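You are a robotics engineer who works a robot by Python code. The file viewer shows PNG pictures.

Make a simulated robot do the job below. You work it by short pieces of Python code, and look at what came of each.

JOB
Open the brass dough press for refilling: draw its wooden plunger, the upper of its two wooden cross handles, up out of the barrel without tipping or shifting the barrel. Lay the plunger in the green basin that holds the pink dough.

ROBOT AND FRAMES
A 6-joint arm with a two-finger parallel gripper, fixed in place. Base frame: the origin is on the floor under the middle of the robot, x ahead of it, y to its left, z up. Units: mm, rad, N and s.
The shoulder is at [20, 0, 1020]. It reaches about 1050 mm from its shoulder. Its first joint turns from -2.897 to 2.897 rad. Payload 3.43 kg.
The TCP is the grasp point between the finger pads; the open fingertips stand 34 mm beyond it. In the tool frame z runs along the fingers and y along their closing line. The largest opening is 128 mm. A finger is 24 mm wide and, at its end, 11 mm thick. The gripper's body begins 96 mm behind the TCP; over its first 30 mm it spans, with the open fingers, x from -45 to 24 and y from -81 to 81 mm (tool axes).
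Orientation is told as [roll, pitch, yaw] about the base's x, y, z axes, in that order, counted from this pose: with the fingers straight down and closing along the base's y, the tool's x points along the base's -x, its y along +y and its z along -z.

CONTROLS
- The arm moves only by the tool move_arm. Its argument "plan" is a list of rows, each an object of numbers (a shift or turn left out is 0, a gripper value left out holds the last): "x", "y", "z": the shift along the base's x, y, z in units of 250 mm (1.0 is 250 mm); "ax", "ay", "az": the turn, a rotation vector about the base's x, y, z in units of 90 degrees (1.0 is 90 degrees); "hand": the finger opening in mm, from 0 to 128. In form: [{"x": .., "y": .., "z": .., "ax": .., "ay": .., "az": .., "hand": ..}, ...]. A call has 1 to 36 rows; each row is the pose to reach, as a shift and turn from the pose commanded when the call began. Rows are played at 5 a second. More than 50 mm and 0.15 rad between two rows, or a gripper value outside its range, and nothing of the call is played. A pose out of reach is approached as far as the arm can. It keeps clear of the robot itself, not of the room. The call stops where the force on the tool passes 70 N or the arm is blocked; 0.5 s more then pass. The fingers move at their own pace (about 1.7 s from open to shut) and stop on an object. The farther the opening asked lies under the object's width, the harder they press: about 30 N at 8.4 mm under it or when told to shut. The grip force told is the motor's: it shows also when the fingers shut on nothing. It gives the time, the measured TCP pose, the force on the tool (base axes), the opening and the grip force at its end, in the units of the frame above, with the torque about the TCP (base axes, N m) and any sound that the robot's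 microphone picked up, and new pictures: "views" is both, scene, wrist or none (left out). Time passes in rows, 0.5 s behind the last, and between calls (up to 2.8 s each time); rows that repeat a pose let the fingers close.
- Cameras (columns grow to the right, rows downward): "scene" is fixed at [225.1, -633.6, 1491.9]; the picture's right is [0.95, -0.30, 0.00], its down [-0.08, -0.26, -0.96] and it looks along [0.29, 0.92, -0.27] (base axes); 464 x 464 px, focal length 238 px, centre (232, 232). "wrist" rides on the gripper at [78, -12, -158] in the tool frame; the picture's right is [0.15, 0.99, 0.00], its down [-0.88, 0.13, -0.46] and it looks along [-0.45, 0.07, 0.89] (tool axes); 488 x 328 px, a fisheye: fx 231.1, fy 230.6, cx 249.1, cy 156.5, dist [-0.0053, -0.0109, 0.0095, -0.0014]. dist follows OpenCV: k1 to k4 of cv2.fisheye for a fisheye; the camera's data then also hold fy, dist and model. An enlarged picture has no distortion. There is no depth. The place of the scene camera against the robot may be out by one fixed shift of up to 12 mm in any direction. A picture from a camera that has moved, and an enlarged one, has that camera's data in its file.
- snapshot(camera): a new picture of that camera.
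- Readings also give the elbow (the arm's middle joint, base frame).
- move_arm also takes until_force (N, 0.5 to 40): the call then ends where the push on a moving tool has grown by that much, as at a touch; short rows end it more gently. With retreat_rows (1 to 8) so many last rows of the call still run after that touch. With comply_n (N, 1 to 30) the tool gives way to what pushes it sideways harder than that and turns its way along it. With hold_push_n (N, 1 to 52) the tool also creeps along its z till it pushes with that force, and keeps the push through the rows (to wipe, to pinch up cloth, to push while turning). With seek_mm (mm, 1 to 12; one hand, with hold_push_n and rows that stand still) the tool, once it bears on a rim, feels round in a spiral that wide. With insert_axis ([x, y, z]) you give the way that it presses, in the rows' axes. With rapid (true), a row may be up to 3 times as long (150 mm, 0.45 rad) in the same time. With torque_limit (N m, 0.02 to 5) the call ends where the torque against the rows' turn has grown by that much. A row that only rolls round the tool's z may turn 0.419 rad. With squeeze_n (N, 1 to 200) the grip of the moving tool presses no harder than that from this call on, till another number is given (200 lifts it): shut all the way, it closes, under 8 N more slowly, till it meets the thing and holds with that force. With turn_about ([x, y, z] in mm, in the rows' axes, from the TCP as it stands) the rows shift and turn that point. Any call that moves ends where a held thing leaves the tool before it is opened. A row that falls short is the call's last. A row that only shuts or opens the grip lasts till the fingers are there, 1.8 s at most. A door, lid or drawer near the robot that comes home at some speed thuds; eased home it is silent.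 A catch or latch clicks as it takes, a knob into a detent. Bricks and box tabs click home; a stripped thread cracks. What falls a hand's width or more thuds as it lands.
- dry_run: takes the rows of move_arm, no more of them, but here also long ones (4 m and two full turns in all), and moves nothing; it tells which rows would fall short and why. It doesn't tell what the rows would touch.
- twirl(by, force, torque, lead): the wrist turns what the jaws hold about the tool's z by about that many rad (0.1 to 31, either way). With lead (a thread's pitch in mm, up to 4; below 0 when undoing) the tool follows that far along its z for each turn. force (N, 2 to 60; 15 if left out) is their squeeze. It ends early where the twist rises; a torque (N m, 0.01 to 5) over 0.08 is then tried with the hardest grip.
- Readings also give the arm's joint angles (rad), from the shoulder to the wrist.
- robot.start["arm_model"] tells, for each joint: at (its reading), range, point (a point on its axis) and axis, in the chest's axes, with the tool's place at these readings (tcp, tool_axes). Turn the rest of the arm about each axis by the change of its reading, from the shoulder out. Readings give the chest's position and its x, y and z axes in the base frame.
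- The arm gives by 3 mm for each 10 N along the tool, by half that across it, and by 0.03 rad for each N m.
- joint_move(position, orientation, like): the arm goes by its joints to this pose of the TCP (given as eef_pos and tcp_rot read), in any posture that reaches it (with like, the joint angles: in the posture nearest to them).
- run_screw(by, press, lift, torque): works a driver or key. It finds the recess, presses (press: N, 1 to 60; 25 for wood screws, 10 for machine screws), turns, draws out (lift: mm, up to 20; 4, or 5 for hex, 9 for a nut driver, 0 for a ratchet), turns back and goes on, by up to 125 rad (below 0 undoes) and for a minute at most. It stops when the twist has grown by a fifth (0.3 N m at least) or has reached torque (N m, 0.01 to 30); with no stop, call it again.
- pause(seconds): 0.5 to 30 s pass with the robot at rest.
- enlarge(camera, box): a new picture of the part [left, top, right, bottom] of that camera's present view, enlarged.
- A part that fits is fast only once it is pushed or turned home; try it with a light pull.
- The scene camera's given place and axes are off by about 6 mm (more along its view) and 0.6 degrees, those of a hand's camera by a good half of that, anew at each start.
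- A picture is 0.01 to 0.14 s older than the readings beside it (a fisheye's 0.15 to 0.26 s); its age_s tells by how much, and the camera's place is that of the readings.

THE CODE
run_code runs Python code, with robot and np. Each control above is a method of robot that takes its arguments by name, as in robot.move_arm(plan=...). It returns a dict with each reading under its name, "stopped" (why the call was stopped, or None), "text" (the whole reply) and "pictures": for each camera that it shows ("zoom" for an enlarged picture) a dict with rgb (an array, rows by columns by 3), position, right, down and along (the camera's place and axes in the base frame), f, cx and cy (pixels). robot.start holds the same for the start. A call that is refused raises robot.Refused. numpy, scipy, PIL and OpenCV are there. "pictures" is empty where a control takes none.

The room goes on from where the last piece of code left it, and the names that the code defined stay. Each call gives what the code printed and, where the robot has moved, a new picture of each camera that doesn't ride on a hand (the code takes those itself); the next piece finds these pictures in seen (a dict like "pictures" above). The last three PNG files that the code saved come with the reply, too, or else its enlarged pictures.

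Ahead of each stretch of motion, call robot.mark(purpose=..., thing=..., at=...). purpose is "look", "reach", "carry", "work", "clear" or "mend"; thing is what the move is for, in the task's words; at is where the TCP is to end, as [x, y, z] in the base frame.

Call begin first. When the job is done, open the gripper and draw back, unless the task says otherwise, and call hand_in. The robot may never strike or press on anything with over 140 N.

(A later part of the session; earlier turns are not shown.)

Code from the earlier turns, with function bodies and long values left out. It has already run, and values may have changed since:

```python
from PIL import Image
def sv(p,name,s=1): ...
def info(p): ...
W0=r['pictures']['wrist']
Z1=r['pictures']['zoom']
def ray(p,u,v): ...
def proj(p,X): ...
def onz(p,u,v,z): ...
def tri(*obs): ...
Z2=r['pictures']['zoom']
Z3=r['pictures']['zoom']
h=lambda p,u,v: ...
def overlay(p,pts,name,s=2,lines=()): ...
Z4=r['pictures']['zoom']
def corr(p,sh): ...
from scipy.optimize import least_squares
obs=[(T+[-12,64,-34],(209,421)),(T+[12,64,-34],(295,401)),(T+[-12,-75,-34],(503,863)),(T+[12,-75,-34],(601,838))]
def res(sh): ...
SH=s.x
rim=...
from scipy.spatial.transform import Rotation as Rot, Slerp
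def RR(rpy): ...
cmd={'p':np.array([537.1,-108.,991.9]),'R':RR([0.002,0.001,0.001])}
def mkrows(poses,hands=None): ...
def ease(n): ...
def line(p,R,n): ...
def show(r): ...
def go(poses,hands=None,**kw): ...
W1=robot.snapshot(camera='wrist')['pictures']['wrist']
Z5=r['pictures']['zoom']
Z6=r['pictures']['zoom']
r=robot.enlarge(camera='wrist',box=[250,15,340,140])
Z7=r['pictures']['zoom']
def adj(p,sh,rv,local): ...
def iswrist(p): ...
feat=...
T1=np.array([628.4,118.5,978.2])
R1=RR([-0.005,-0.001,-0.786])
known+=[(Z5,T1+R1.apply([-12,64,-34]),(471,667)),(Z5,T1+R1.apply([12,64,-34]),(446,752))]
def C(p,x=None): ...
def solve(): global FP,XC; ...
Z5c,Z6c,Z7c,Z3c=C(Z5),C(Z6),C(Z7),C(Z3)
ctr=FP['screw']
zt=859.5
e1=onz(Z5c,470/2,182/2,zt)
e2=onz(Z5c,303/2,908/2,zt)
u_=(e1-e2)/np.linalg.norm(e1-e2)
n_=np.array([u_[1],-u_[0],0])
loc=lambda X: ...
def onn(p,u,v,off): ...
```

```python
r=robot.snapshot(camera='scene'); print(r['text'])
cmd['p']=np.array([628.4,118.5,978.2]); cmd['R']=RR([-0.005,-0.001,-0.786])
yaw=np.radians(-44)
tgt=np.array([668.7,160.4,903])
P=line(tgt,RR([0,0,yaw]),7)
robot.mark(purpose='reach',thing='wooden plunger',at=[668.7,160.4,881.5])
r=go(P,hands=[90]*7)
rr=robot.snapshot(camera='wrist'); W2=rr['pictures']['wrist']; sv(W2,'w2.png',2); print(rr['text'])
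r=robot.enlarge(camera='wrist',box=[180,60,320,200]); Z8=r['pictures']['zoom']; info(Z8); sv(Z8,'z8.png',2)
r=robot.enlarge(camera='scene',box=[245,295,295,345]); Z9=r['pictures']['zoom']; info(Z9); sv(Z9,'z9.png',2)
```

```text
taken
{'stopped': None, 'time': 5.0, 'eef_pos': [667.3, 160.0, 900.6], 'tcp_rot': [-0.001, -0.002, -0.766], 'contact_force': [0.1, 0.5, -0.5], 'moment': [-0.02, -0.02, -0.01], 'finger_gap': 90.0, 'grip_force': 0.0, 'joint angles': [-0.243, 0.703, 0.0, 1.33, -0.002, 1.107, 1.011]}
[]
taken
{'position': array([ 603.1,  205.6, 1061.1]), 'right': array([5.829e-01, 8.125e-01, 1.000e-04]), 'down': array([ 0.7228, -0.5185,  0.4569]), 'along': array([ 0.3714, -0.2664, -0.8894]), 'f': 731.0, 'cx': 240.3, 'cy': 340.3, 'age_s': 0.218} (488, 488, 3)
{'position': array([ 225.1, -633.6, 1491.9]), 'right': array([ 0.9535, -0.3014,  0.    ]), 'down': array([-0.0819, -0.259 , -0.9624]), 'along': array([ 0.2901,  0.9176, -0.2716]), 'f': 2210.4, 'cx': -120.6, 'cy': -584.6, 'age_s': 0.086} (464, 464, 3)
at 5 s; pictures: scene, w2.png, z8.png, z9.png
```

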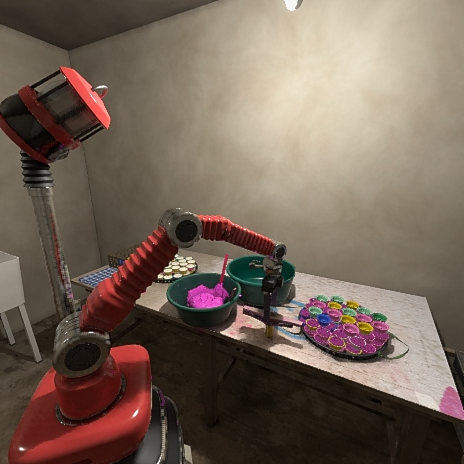

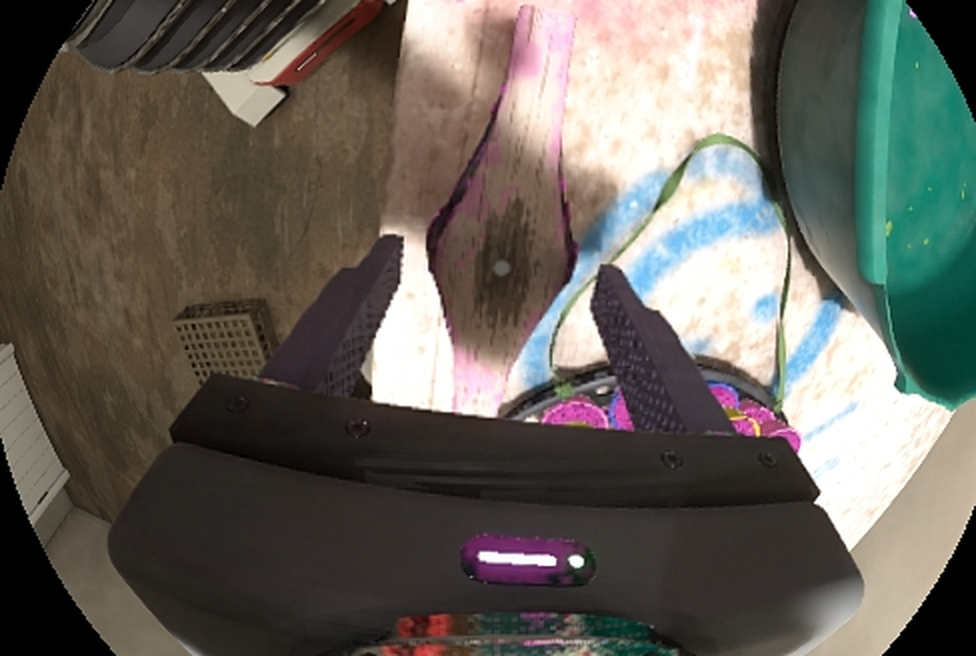

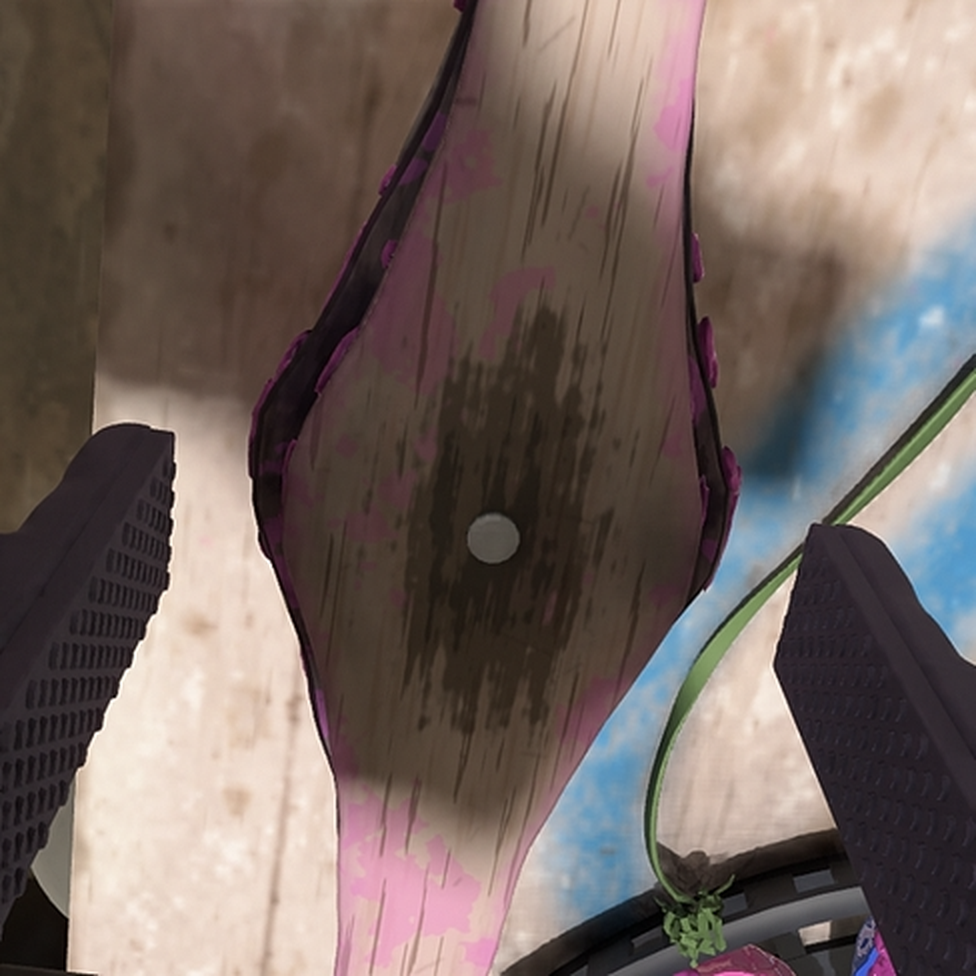

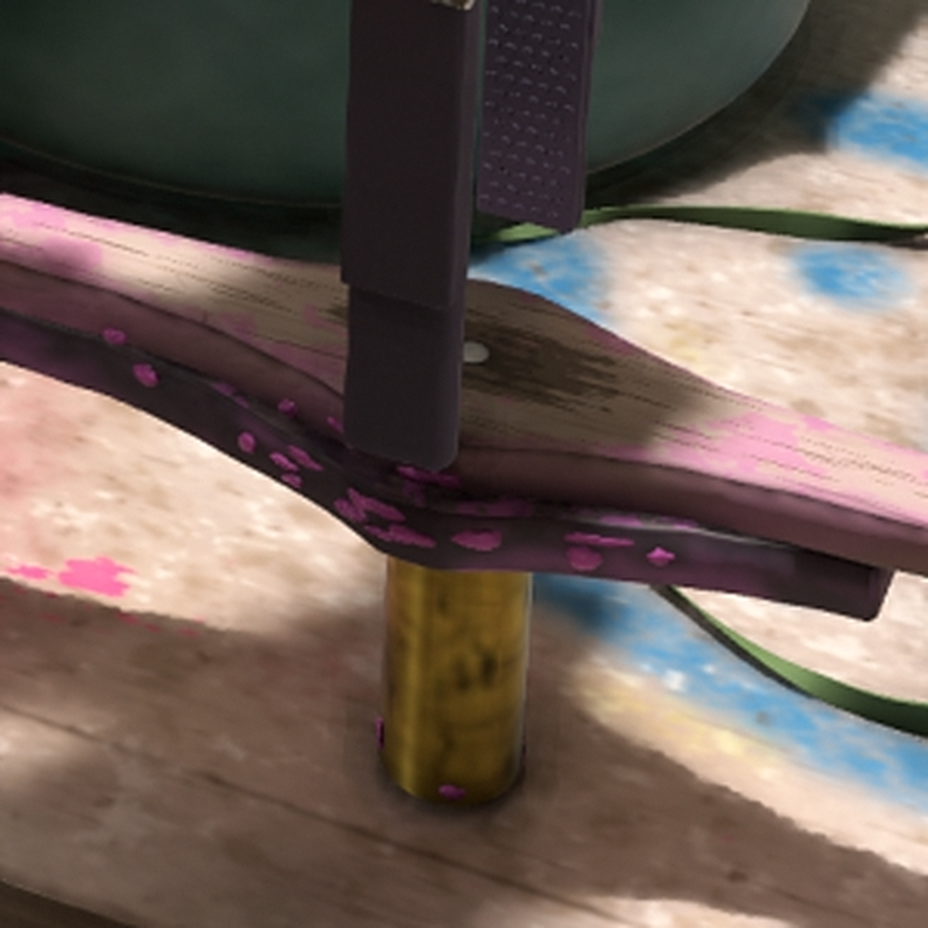

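```python
T2=np.array([667.3,160.0,901.5]); R2=RR([-0.001,-0.002,-0.766])
feat['screw']+=[(Z8,493,538),(Z9,470,352)]
feat['crumb1']+=[(Z9,113,336)]; feat['crumb2']+=[(Z9,146,375)]
feat['crumb3']=[(Z8,388,252),(Z7,349,625),(Z9,287,406),(Z6,315,455)]
feat['knot']+=[(Z8,697,922)]
known+=[(Z8,T2+R2.apply([-12,45,-34]),(813,524)),(Z8,T2+R2.apply([12,45,-34]),(775,664)),(Z8,T2+R2.apply([-12,-45,-34]),(174,433))]
known+=[(Z9,T2+R2.apply([-12,45,-34]),(476,212)),(Z9,T2+R2.apply([12,45,-34]),(572,234)),(Z9,T2+R2.apply([-12,-56,-34]),(342,451)),(Z9,T2+R2.apply([12,-56,-34]),(446,474))]
solve()
Z8c,Z9c=C(Z8),C(Z9)
tl=lambda X:R2.inv().apply(X-T2).round(1)
zt=FP['screw'][2]
print('screw',tl(FP['screw']))
for uv in [(174,433),(813,524),(775,664)]: print('tip',tl(onz(Z8c,uv[0]/2,uv[1]/2,T2[2]-34)))
for uv,z in [((283,500),zt-4),((703,545),zt-4),((250,460),zt-20),((727,530),zt-20),((470,30),zt-4),((698,60),zt-4),((338,940),zt-4),((498,940),zt-4)]:
    print(uv,tl(onz(Z8c,uv[0]/2,uv[1]/2,z)))
```

```text
[ 6.77840e+00 -1.87620e+00 -1.03085e+01 -3.10000e-03 -9.00000e-04
 -1.05000e-02 -1.73600e+00  6.72300e-01 -5.62420e+00  6.40000e-03
  4.70000e-03 -6.00000e-03]
[ 0.7 -0.2 -1.  -0.4 -0.1 -1.3 -0.7  0.3 -2.2  1.3  0.9 -1.2  0.7  0.6
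 -0.3 -0.3  0.5  1.  -0.4  0.5 -0.6  0.2 -0.2 -0.2  0.2  0.4  0.   0.2
 -0.5  0.6 -0.3  0.4 -0.3 -1.1  0.   0.   0.5 -0.2  0.2 -0.6 -0.1 -0.5
  0.9  0.5  0.4 -0.7 -0.1 -1.3  0.3  0.6  0.4 -1.  -0.1 -1.2 -0.1 -0.2
  0.   1.   0.4  0.2 -0.2 -1.3 -1.   0.9  0.8  2.6 -0.2  1.2  0.2 -1.2
  0.1 -0.2  0.   0.3  0.2  1.1  0.8  1.  -1.   0.4 -0.1 -0.4 -0.5 -1.
 -0.9 -0.4 -0.3 -1.4 -0.3 -0.2 -0.4 -0.6 -0.7 -1.  -0.6  0.4 -0.8  1.2
  1.2  0.4  0.1 -0.3  0.3  0.3  0.2 -1.1  0.3  0.1]
stain2 [512.5 224.6 750.9]
stain [612.  246.9 748.5]
blob [578.4 291.9 889. ]
crumb1 [599.  208.3 847.1]
crumb2 [604.2 200.4 840.9]
patch [594.4 225.5 860.2]
screw [668.2 160.2 859.3]
knot [808.  125.  774.8]
crumb3 [626.6 170.5 847.3]
screw [  0.4   0.8 -42.2]
tip [-12.3 -46.6 -34. ]
tip [-12.5  45.6 -33.9]
tip [ 10.3  45.6 -34. ]
(283, 500) [ -0.1 -31.6 -46.2]
(703, 545) [ -2.5  33.3 -46.1]
(250, 460) [ -0.1 -38.8 -62.2]
(727, 530) [  0.1  40.2 -62.1]
(470, 30) [-69.2 -13.1 -46.1]
(698, 60) [-70.1  17.5 -46. ]
(338, 940) [ 80.7 -14.5 -46.4]
(498, 940) [ 76.4  13.6 -46.3]
at 5 s; pictures: none, as the robot has not moved
```

```python
d=R2.apply([0.6,1.2,0]); 
tgt=cmd['p']+np.array([d[0],d[1],-20.0])
Rg=RR([0,0,np.radians(-44.4)])
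P=line(tgt,Rg,5)
P+=[P[-1]]*2
robot.mark(purpose='reach',thing='wooden plunger',at=[668.6,160.5,881.3])
r=go(P,hands=[90,90,86,86,86,86,86][:len(P)])
r=robot.enlarge(camera='wrist',box=[180,60,320,200]); Z10=r['pictures']['zoom']; info(Z10); sv(Z10,'z10.png',2)
r=robot.enlarge(camera='scene',box=[245,295,295,345]); Z11=r['pictures']['zoom']; info(Z11); sv(Z11,'z11.png',2)
```

```text
{'stopped': None, 'time': 6.7, 'eef_pos': [668.3, 160.7, 881.9], 'tcp_rot': [0.001, 0.001, -0.775], 'contact_force': [-0.5, -0.7, 0.1], 'moment': [-0.01, -0.01, 0.01], 'finger_gap': 86.3, 'grip_force': 0.1, 'joint angles': [-0.243, 0.73, 0.0, 1.335, 0.0, 1.077, 1.018]}
['mean force: [0.3, 0.07, 0.06]']
{'position': array([ 605.1,  204.7, 1041.3]), 'right': array([ 0.589 ,  0.8082, -0.0015]), 'down': array([ 0.72  , -0.5239,  0.4551]), 'along': array([ 0.3671, -0.2691, -0.8904]), 'f': 731.0, 'cx': 240.3, 'cy': 340.3, 'age_s': 0.215} (488, 488, 3)
{'position': array([ 225.1, -633.6, 1491.9]), 'right': array([ 0.9535, -0.3014,  0.    ]), 'down': array([-0.0819, -0.259 , -0.9624]), 'along': array([ 0.2901,  0.9176, -0.2716]), 'f': 2210.4, 'cx': -120.6, 'cy': -584.6, 'age_s': 0.049} (464, 464, 3)
at 7 s; pictures: scene, z10.png, z11.png
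```

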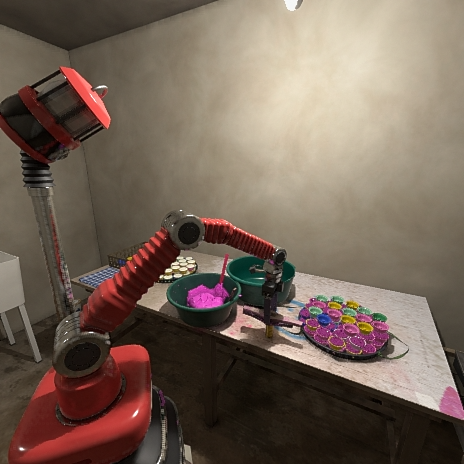

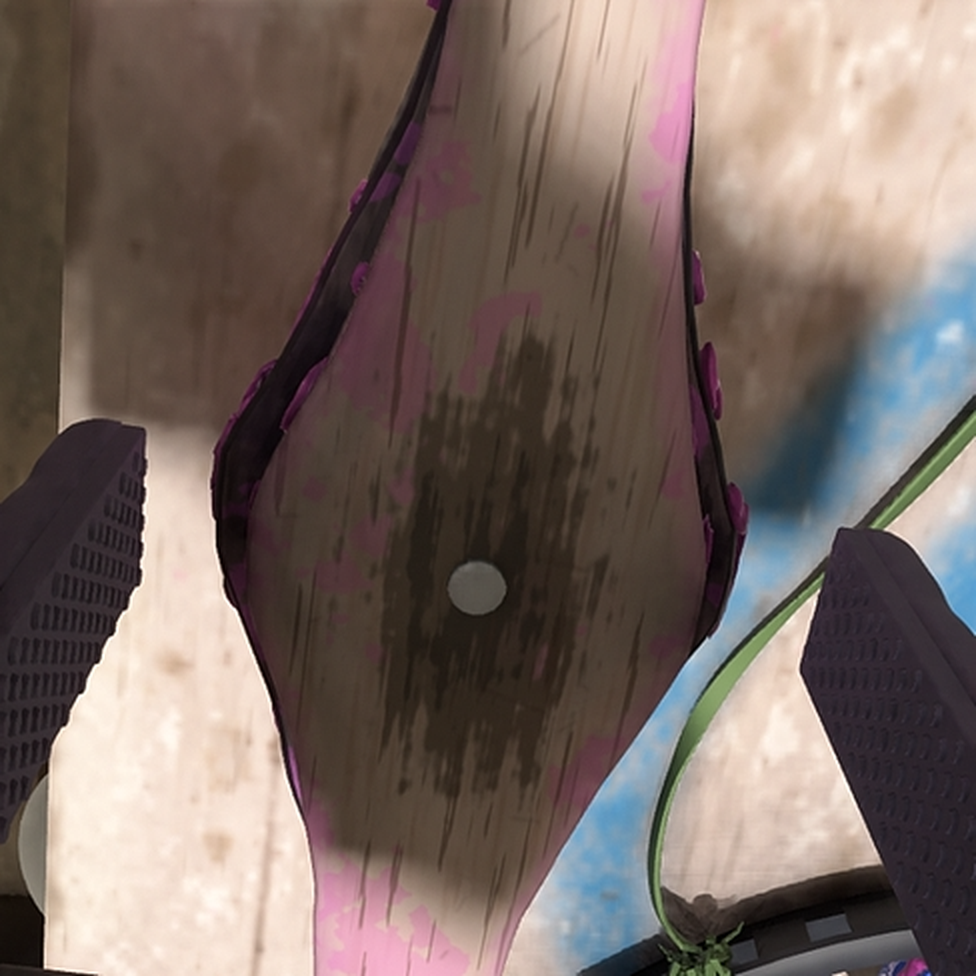

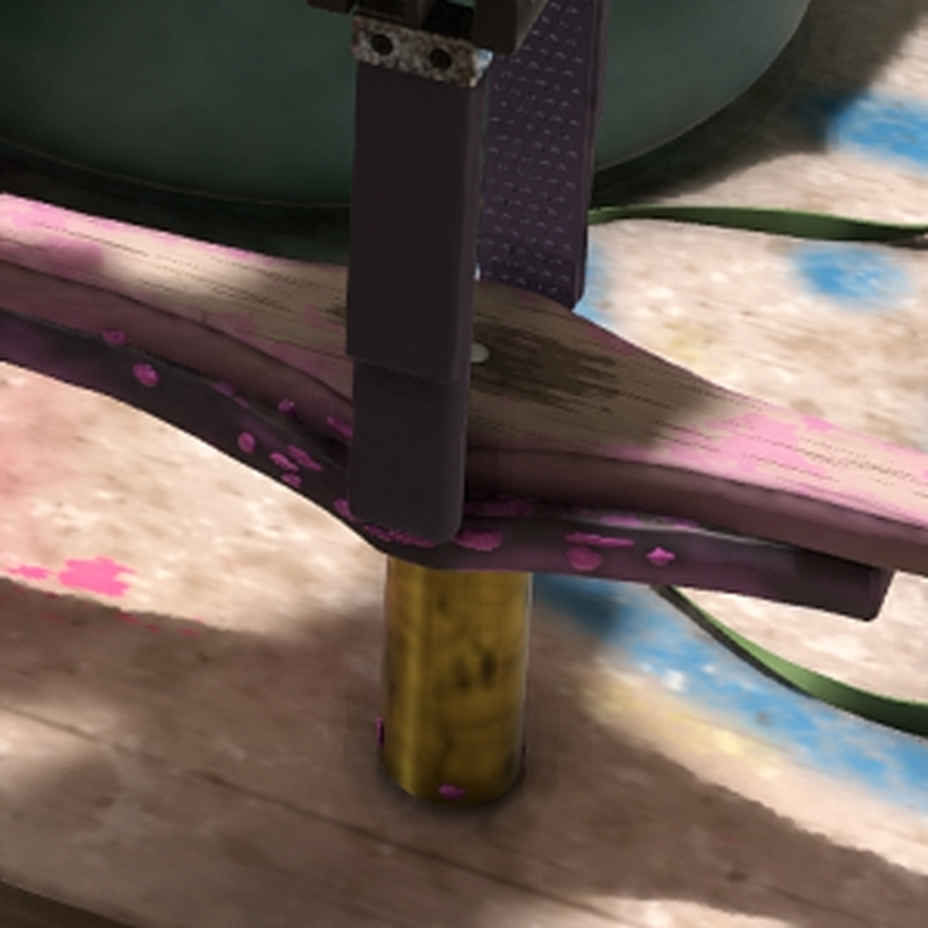

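```python
Z10c=C(Z10); T3=np.array([668.3,160.7,881.9]); R3=RR([0.001,0.001,-0.775])
tl=lambda X:R3.inv().apply(X-T3).round(1)
tips=[tl(onz(Z10c,uv[0]/2,uv[1]/2,T3[2]-34)) for uv in [(146,428),(836,528),(799,667)]]; print(tips)
hs=[tl(onz(Z10c,uv[0]/2,uv[1]/2,z)) for uv,z in [((477,588),zt),((246,540),zt-4),((708,600),zt-4)]]; print(hs)
print('screw tri',tri(h(Z10c,477,588),h(C(Z11),470,352)))
off=(hs[1][1]+hs[2][1])/2-(tips[0][1]+tips[1][1])/2; print('offset',off)
```

```text
[array([-10.8, -51.9, -34. ]), array([-11. ,  47.4, -34.1]), array([ 11.6,  47.7, -34. ])]
[array([  1.4,  -3.1, -22.6]), array([  0.8, -35.9, -26.5]), array([ -0.1,  29.9, -26.6])]
screw tri (array([666.6, 158. , 861.3]), [0.2, 0.2])
offset -0.75
at 7 s; pictures: none, as the robot has not moved
```

```python
robot.mark(purpose='reach',thing='wooden plunger',at=[668.0,160.3,881.5])
tgt=cmd['p']+R3.apply([0.4,-0.6,0])
P=[(tgt,cmd['R'])]*5
r=go(P,hands=[0]*5,squeeze_n=30)
r=robot.enlarge(camera='wrist',box=[180,60,320,200]); Z12=r['pictures']['zoom']; sv(Z12,'z12.png',2)
r=robot.enlarge(camera='scene',box=[245,295,295,345]); Z13=r['pictures']['zoom']; sv(Z13,'z13.png',2)
```

```text
{'stopped': None, 'time': 8.2, 'eef_pos': [668.2, 160.2, 882.1], 'tcp_rot': [-0.003, 0.005, -0.778], 'contact_force': [-0.6, -0.4, 2.4], 'moment': [-0.02, 0.07, 0.01], 'finger_gap': 62.3, 'grip_force': 29.4, 'joint angles': [-0.241, 0.731, 0.0, 1.333, 0.002, 1.079, 1.016]}
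['mean force: [-0.65, 0.1, 2.17]']
at 8 s; pictures: scene, z12.png, z13.png
```

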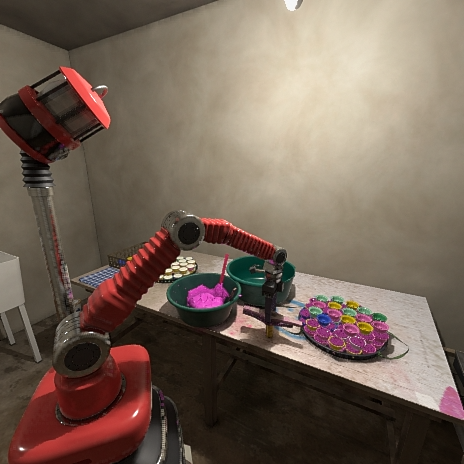

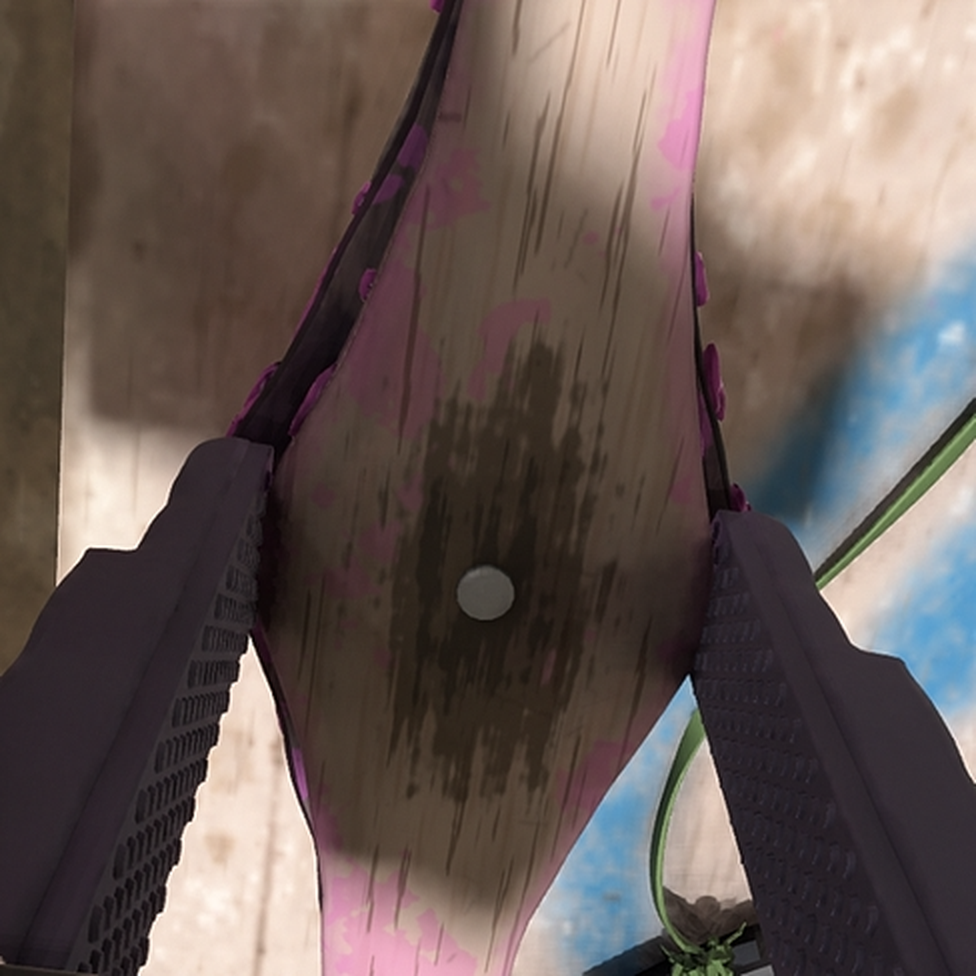

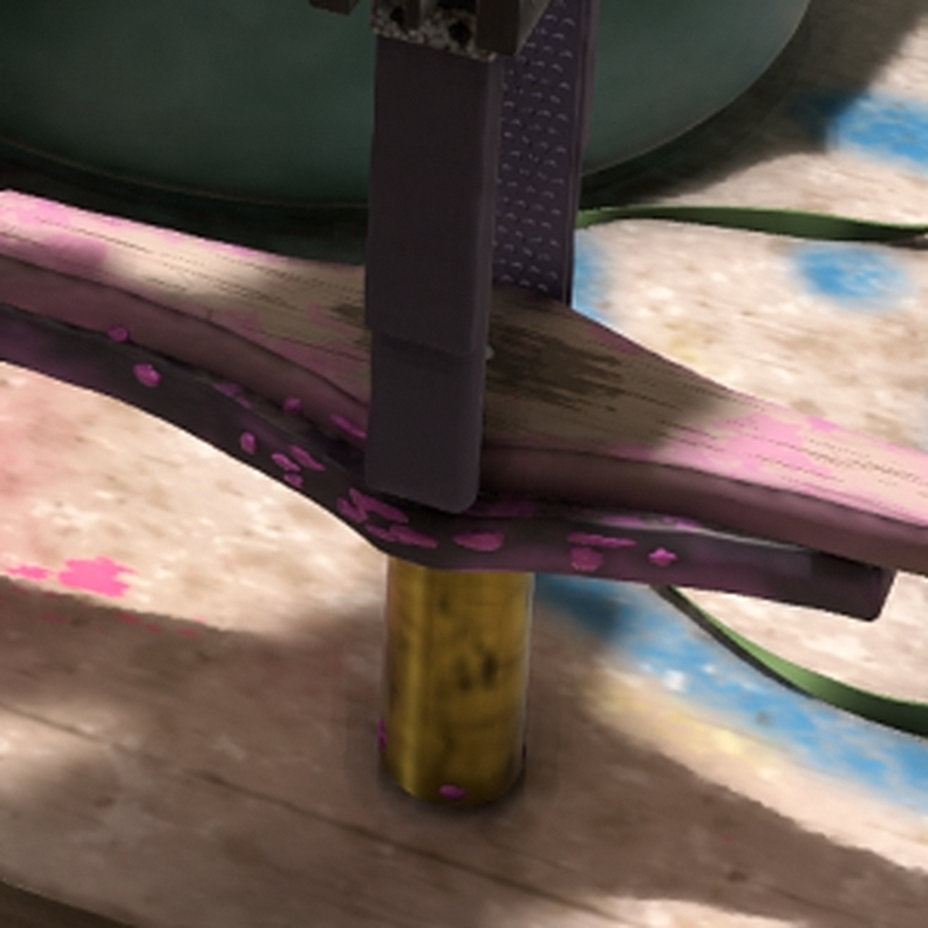

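```python
robot.mark(purpose='work',thing='wooden plunger',at=[668.2,160.2,917])
P=line(cmd['p']+[0,0,35],cmd['R'],9)
r=go(P)
r=robot.enlarge(camera='scene',box=[245,295,295,345]); Z14=r['pictures']['zoom']; sv(Z14,'z14.png',2)
W3=robot.snapshot(camera='wrist')['pictures']['wrist']; sv(W3,'w3.png',2)
```

```text
{'stopped': None, 'time': 10.4, 'eef_pos': [668.2, 159.3, 917.3], 'tcp_rot': [-0.003, 0.005, -0.778], 'contact_force': [-1.5, -0.1, -1.0], 'moment': [0.0, 0.08, 0.0], 'finger_gap': 62.3, 'grip_force': 29.5, 'joint angles': [-0.241, 0.695, 0.0, 1.304, 0.002, 1.145, 1.018]}
[]
at 10 s; pictures: scene, z14.png, w3.png
```

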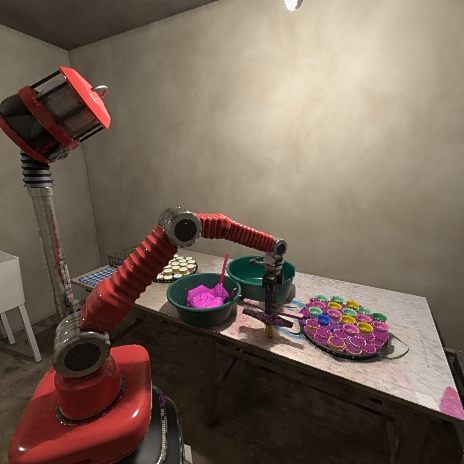

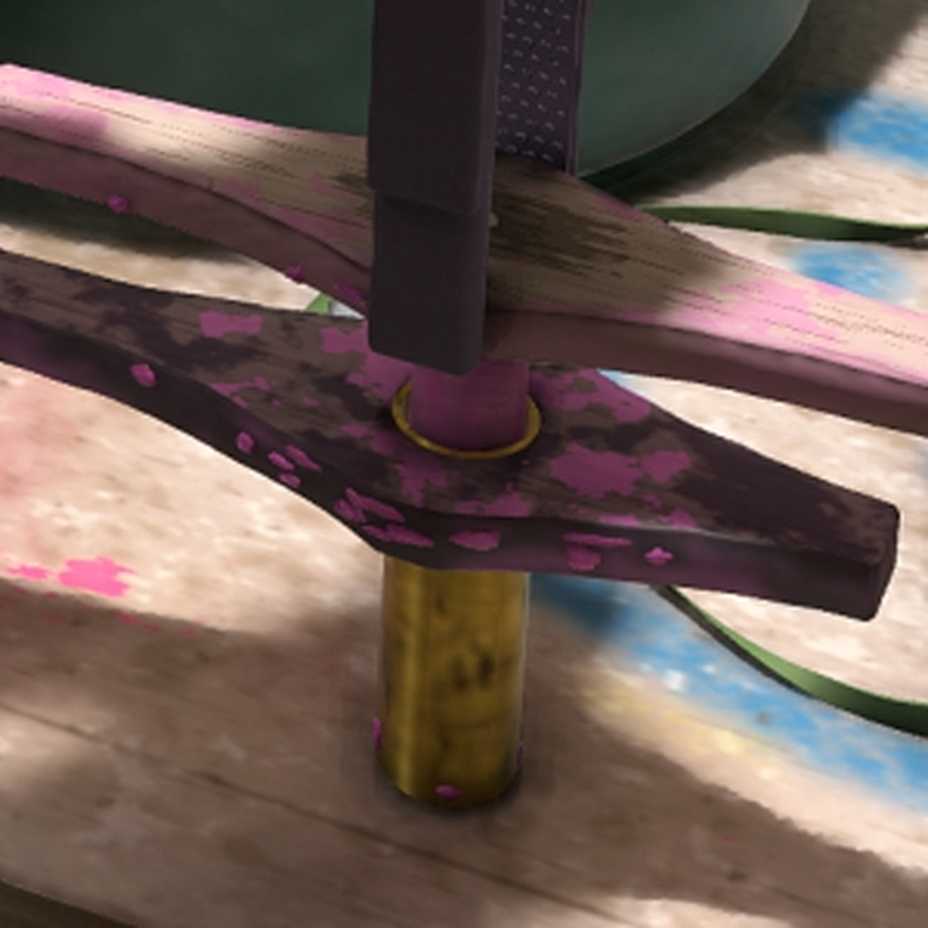

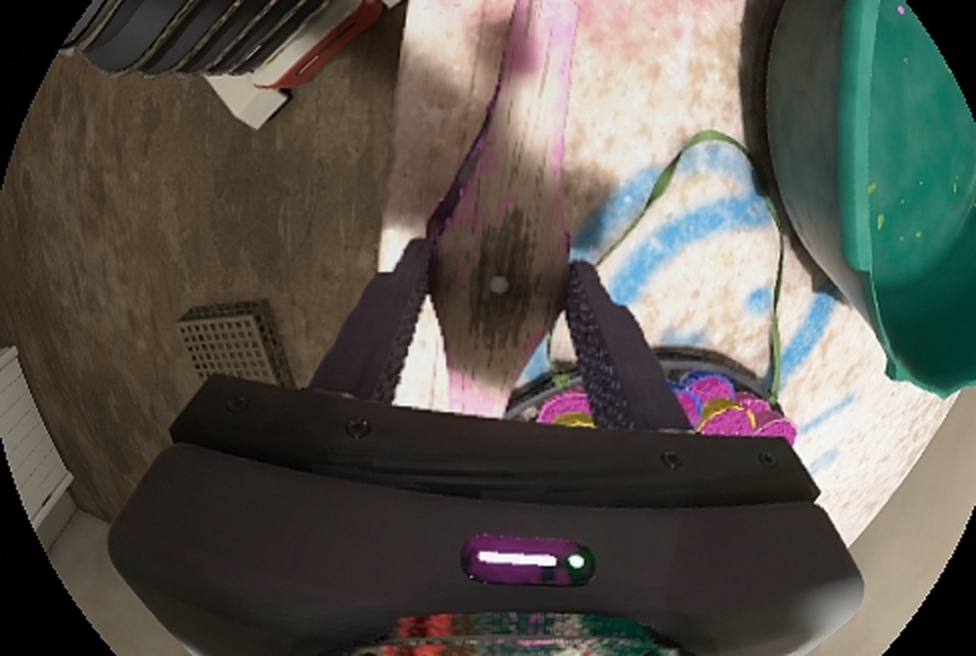

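```python
robot.mark(purpose='work',thing='wooden plunger',at=[668.2,160,1027])
dz=[3,9,17,26,35,44,53,62,72,84,96,105,110]
P=[(cmd['p']+[0,0.3*min(1,z/20),z],cmd['R']) for z in dz]
r=go(P)
r=robot.enlarge(camera='scene',box=[232,270,312,350]); Z15=r['pictures']['zoom']; sv(Z15,'z15.png',2)
r=robot.enlarge(camera='scene',box=[245,295,295,345]); Z16=r['pictures']['zoom']; sv(Z16,'z16.png',2)
W4=robot.snapshot(camera='wrist')['pictures']['wrist']; sv(W4,'w4.png',2)
```

```text
{'stopped': None, 'time': 13.4, 'eef_pos': [668.4, 160.4, 1026.5], 'tcp_rot': [0.003, -0.005, -0.777], 'contact_force': [-0.2, -0.2, -1.5], 'moment': [-0.01, -0.02, 0.01], 'finger_gap': 62.3, 'grip_force': 30.1, 'joint angles': [-0.243, 0.623, 0.0, 1.15, -0.002, 1.363, 1.019]}
[]
at 13 s; pictures: scene, z15.png, z16.png, w4.png
```

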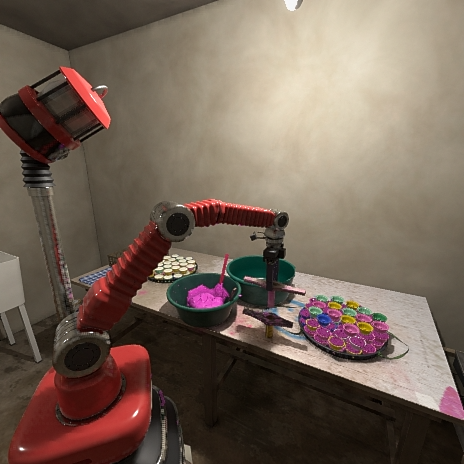

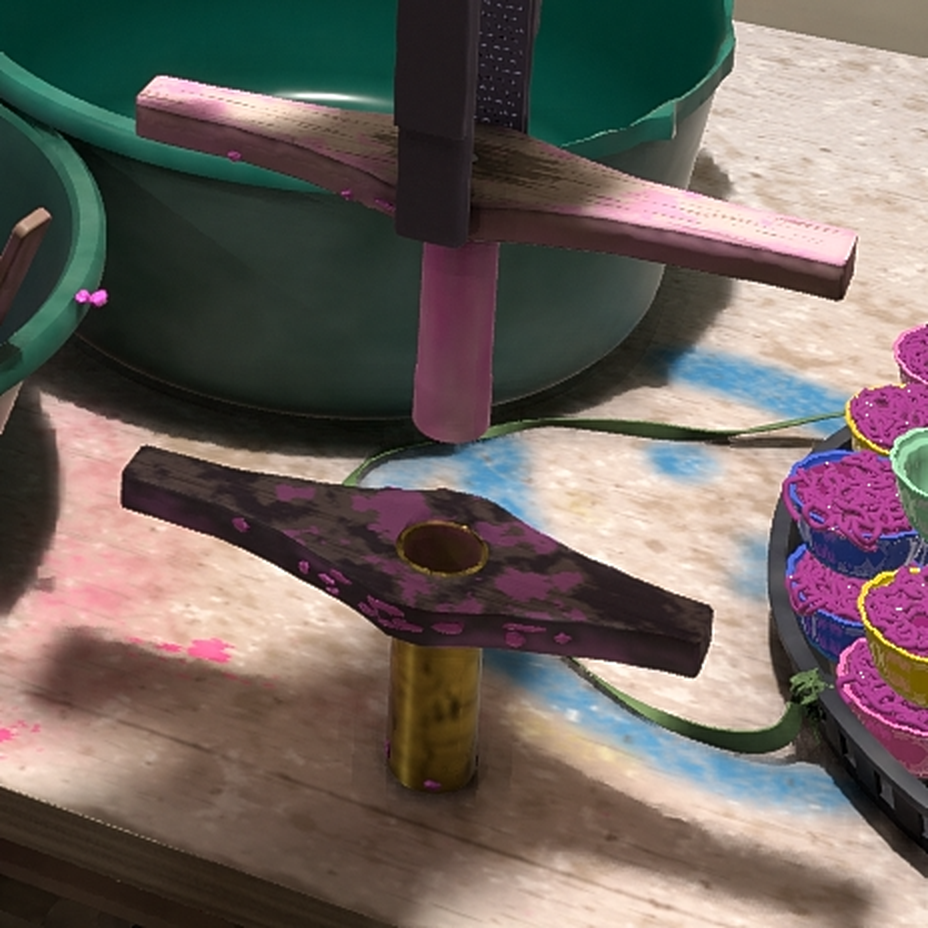

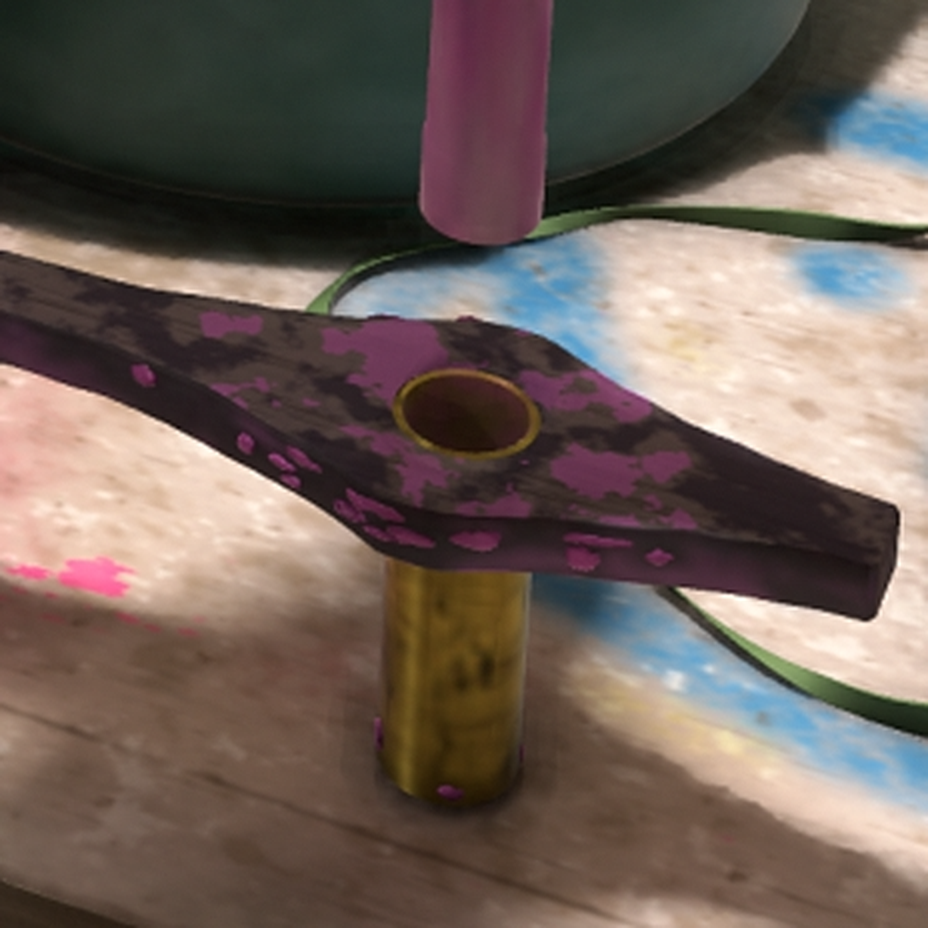

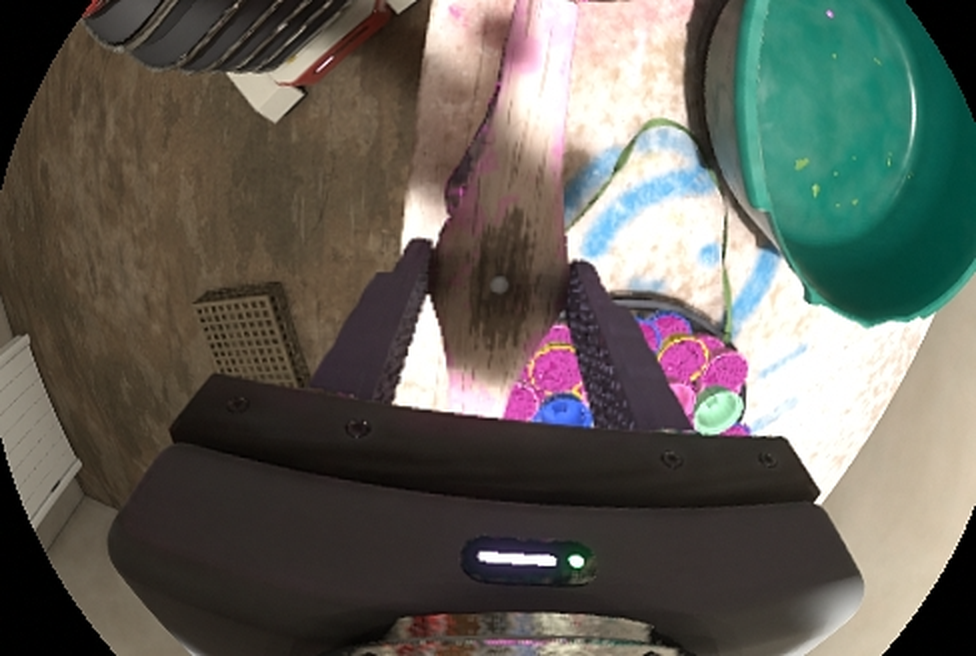

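```python
ctr=np.array([668.4,160.4,0])
Z15c=C(Z15)
for uv in [(452,426),(413,422),(490,430),(445,548),(137,100),(849,262),(845,299)]: print(uv,onn(Z15c,*uv,0 if uv[0] in (452,413,490,445) else -15))
r=robot.enlarge(camera='scene',box=[162,248,246,332]); Z17=r['pictures']['zoom']; sv(Z17,'z17.png',2)
r=robot.enlarge(camera='scene',box=[183,272,233,322]); Z18=r['pictures']['zoom']; sv(Z18,'z18.png',2)
im=Image.fromarray(W0['rgb'].astype(np.uint8)).crop((400,20,488,220)).resize((88*5,200*5),Image.LANCZOS); im.save('w0c.png')
```

```text
(452, 426) [-8.000e-01 -0.000e+00  8.953e+02]
(413, 422) [ 14.    0.  892.7]
(490, 430) [-15.1   0.  897.7]
(445, 548) [-7.000e-01 -0.000e+00  8.431e+02]
(137, 100) [ 120.7  -15.  1007.3]
(849, 262) [-136.4  -15.  1005.4]
(845, 299) [-136.2  -15.   991.6]
at 13 s; pictures: z17.png, z18.png, w0c.png
```

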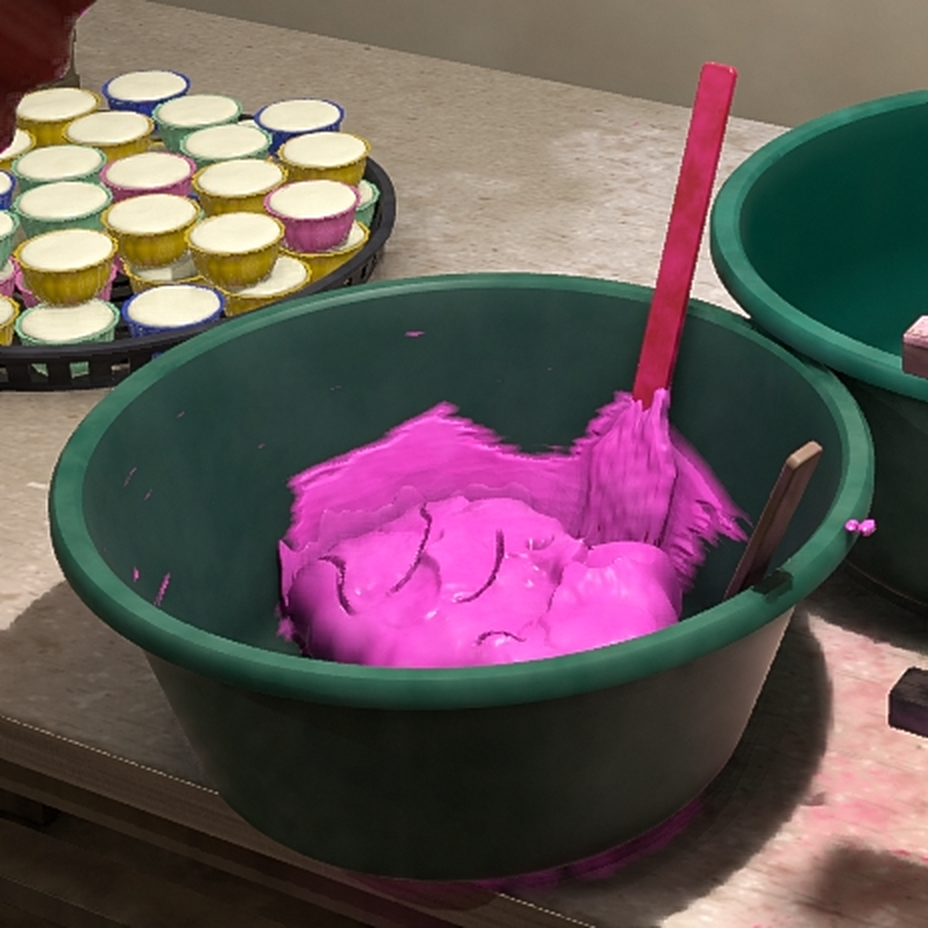

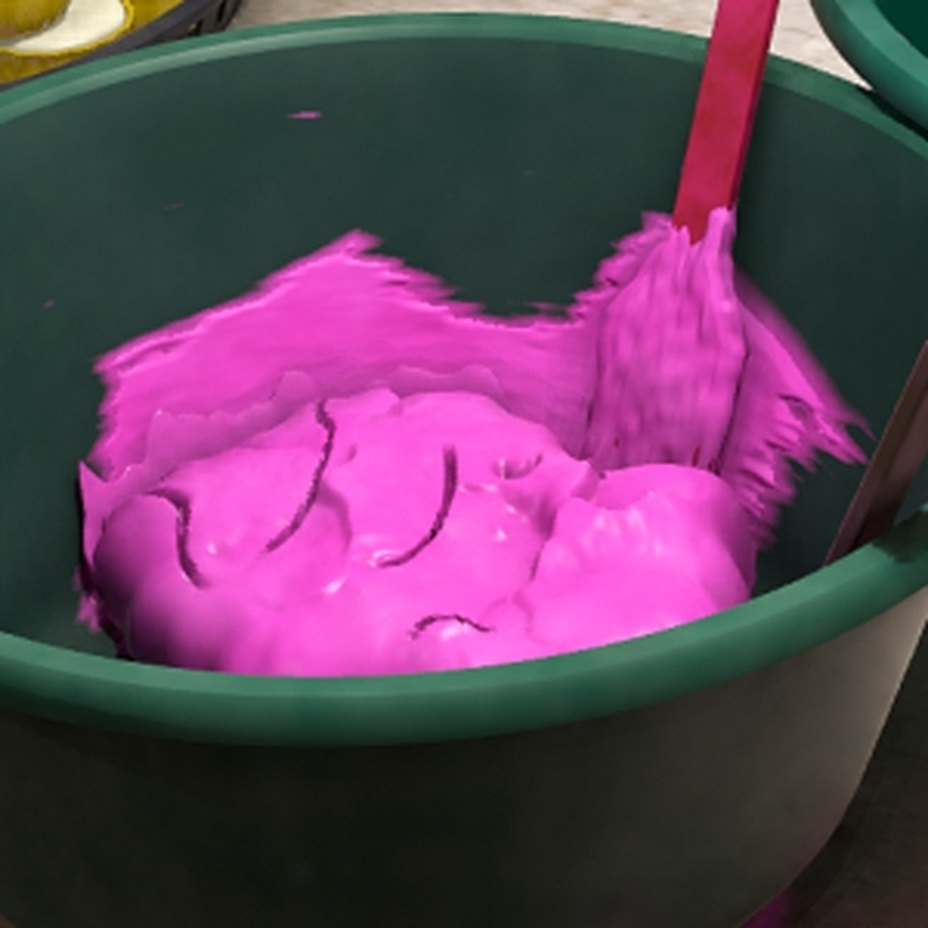

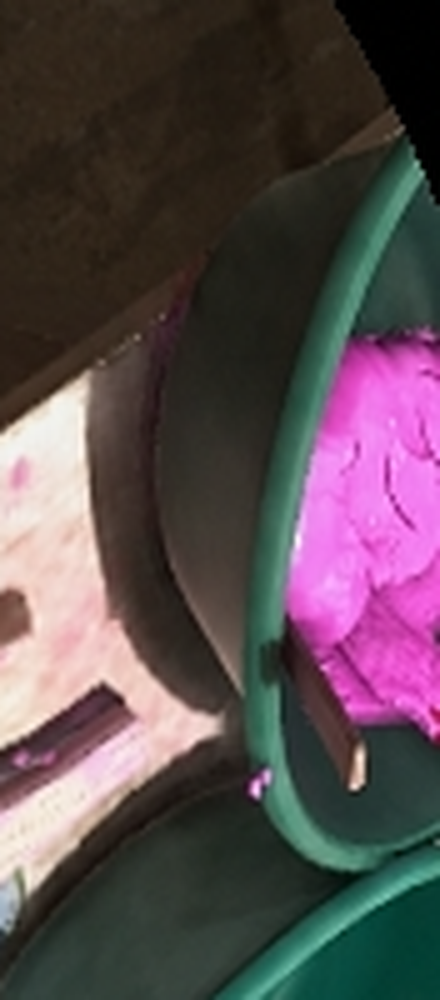

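```python
Z17c,Z18c,W0c=C(Z17),C(Z18),C(W0)
wc=lambda u,v:(W0c,u/5+400,v/5+20)
print('blob',tri(wc(257,790),h(Z17c,868,527)))
print('stick top',tri(wc(357,780),h(Z17c,812,448)))
print('crack end',tri(wc(415,528),h(Z18c,450,450)),tri(wc(415,528),h(Z18c,385,566)))
print('crack start',tri(wc(386,455),h(Z18c,385,566)))
print('small crack',tri(wc(342,470),h(Z18c,490,630)),tri(wc(356,440),h(Z18c,412,637)))
rimo=[(50,515),(80,420),(230,316),(480,272),(650,286),(840,385),(873,480),(845,555)]
rimi=[(80,510),(120,420),(250,327),(480,289),(640,299),(800,385),(845,480),(800,552),(650,632),(400,668),(200,635),(105,565)]
for zr in (885,892,899):
    P=np.array([onz(Z17c,u/2,v/2,zr) for u,v in rimi])
    s=least_squares(lambda c:np.hypot(P[:,0]-c[0],P[:,1]-c[1])-c[2],[450,400,150]); print('inner',zr,s.x.round(),s.fun.round())
bot=[(240,820),(300,858),(400,878),(500,873),(600,850),(700,793)]
P=np.array([onz(Z17c,u/2,v/2,757) for u,v in bot])
s=least_squares(lambda c:np.hypot(P[:,0]-c[0],P[:,1]-c[1])-c[2],[450,400,150]); print('bottom',s.x.round(),s.fun.round())
for z in (890,930,970,1000): print('spat',z,onz(Z17c,719/2,68/2,z).round(),onz(Z17c,674/2,300/2,z).round())
for z in (760,780,800,820):
    print(z,[onz(Z18c,u/2,v/2,z).round()[:2].tolist() for u,v in [(95,600),(150,500),(430,395),(700,470),(750,590),(450,670),(200,665),(440,520)]])
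```

```text
blob (array([577.8, 288.9, 892.3]), [0.6, 0.6])
stick top (array([541.9, 257.7, 951.6]), [0.1, 0.1])
crack end (array([459.7, 481.1, 800.8]), [0.1, 0.1]) (array([456.2, 558.8, 736.1]), [16.5, 16.5])
crack start (array([432.9, 444.9, 789.5]), [0.4, 0.4])
small crack (array([451.2, 393.6, 798.3]), [0.5, 0.5]) (array([433.9, 414.7, 786.5]), [0.5, 0.5])
inner 885 [432. 414. 168.] [ 0. -3.  4. -2.  2. -5.  3.  2. -1. -2.  1. -0.]
inner 892 [429. 402. 166.] [ 0. -3.  4. -2.  2. -4.  3.  2. -1. -2.  1. -0.]
inner 899 [427. 390. 164.] [ 0. -3.  4. -2.  2. -4.  3.  2. -1. -2.  1. -0.]
bottom [432. 418. 129.] [-1.  1.  1. -1. -0.  0.]
spat 890 [675. 822. 890.] [560. 523. 890.]
spat 930 [645. 723. 930.] [538. 444. 930.]
spat 970 [615. 624. 970.] [516. 366. 970.]
spat 1000 [ 593.  551. 1000.] [ 499.  307. 1000.]
760 [[359.0, 500.0], [382.0, 548.0], [474.0, 582.0], [543.0, 514.0], [539.0, 447.0], [448.0, 435.0], [382.0, 459.0], [462.0, 511.0]]
780 [[355.0, 469.0], [378.0, 516.0], [468.0, 548.0], [534.0, 482.0], [531.0, 417.0], [442.0, 405.0], [378.0, 428.0], [456.0, 479.0]]
800 [[352.0, 437.0], [373.0, 483.0], [461.0, 514.0], [526.0, 450.0], [522.0, 387.0], [436.0, 375.0], [374.0, 398.0], [449.0, 447.0]]
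820 [[348.0, 406.0], [369.0, 450.0], [454.0, 480.0], [517.0, 418.0], [514.0, 357.0], [430.0, 346.0], [370.0, 368.0], [443.0, 415.0]]
at 13 s; pictures: none, as the robot has not moved
```

```python
def bez(ctrl,R,n):
    ctrl=[cmd['p']]+[np.array(c,float) for c in ctrl]
    sl=Slerp([0,1],Rot.concatenate([cmd['R'],R])); out=[]
    for s in ease(n):
        pts=list(ctrl)
        while len(pts)>1: pts=[a*(1-s)+b*s for a,b in zip(pts[:-1],pts[1:])]
        out.append((pts[0],sl(min(s,1))))
    return out
P=bez([[490,150,1130],[455,290,1090]],RR([np.radians(-8),0,np.radians(-5)]),13)
print(max(np.linalg.norm(a[0]-b[0]) for a,b in zip(P[:-1],P[1:])))
print(min(np.linalg.norm((p+R.apply([0,0,131]))-[542,258,950]) for p,R in P))
Pf=P+[(np.array([431,430,856.]),RR([np.radians(-45),0,0]))]
print(robot.dry_run(plan=mkrows(Pf))['text'])
robot.mark(purpose='carry',thing='wooden plunger',at=[455,290,1090])
r=go(P)
W5=robot.snapshot(camera='wrist')['pictures']['wrist']; sv(W5,'w5.png',2); info(W5)
r=robot.enlarge(camera='wrist',box=[230,0,440,210]); Z19=r['pictures']['zoom']; sv(Z19,'z19.png',2)
```

```text
33.61603586651667
263.6382149267351
every row is in reach
{'stopped': None, 'time': 16.3, 'eef_pos': [452.5, 288.8, 1087.8], 'tcp_rot': [-0.135, -0.001, -0.09], 'contact_force': [-0.4, 0.3, -1.3], 'moment': [0.0, 0.02, -0.04], 'finger_gap': 62.3, 'grip_force': 29.5, 'joint angles': [-0.639, 0.264, 0.0, 1.545, -0.101, 1.422, 0.747]}
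[]
{'position': array([ 375.7,  305.6, 1246.8]), 'right': array([-0.0594,  0.9893, -0.1336]), 'down': array([0.894 , 0.1123, 0.4337]), 'along': array([ 0.4441, -0.0937, -0.891 ]), 'f': 231.1, 'cx': 249.1, 'cy': 156.5, 'fy': 230.6, 'dist': array([-0.0053, -0.0109,  0.0095, -0.0014]), 'model': 'fisheye', 'age_s': 0.213} (328, 488, 3)
at 16 s; pictures: scene, w5.png, z19.png
```

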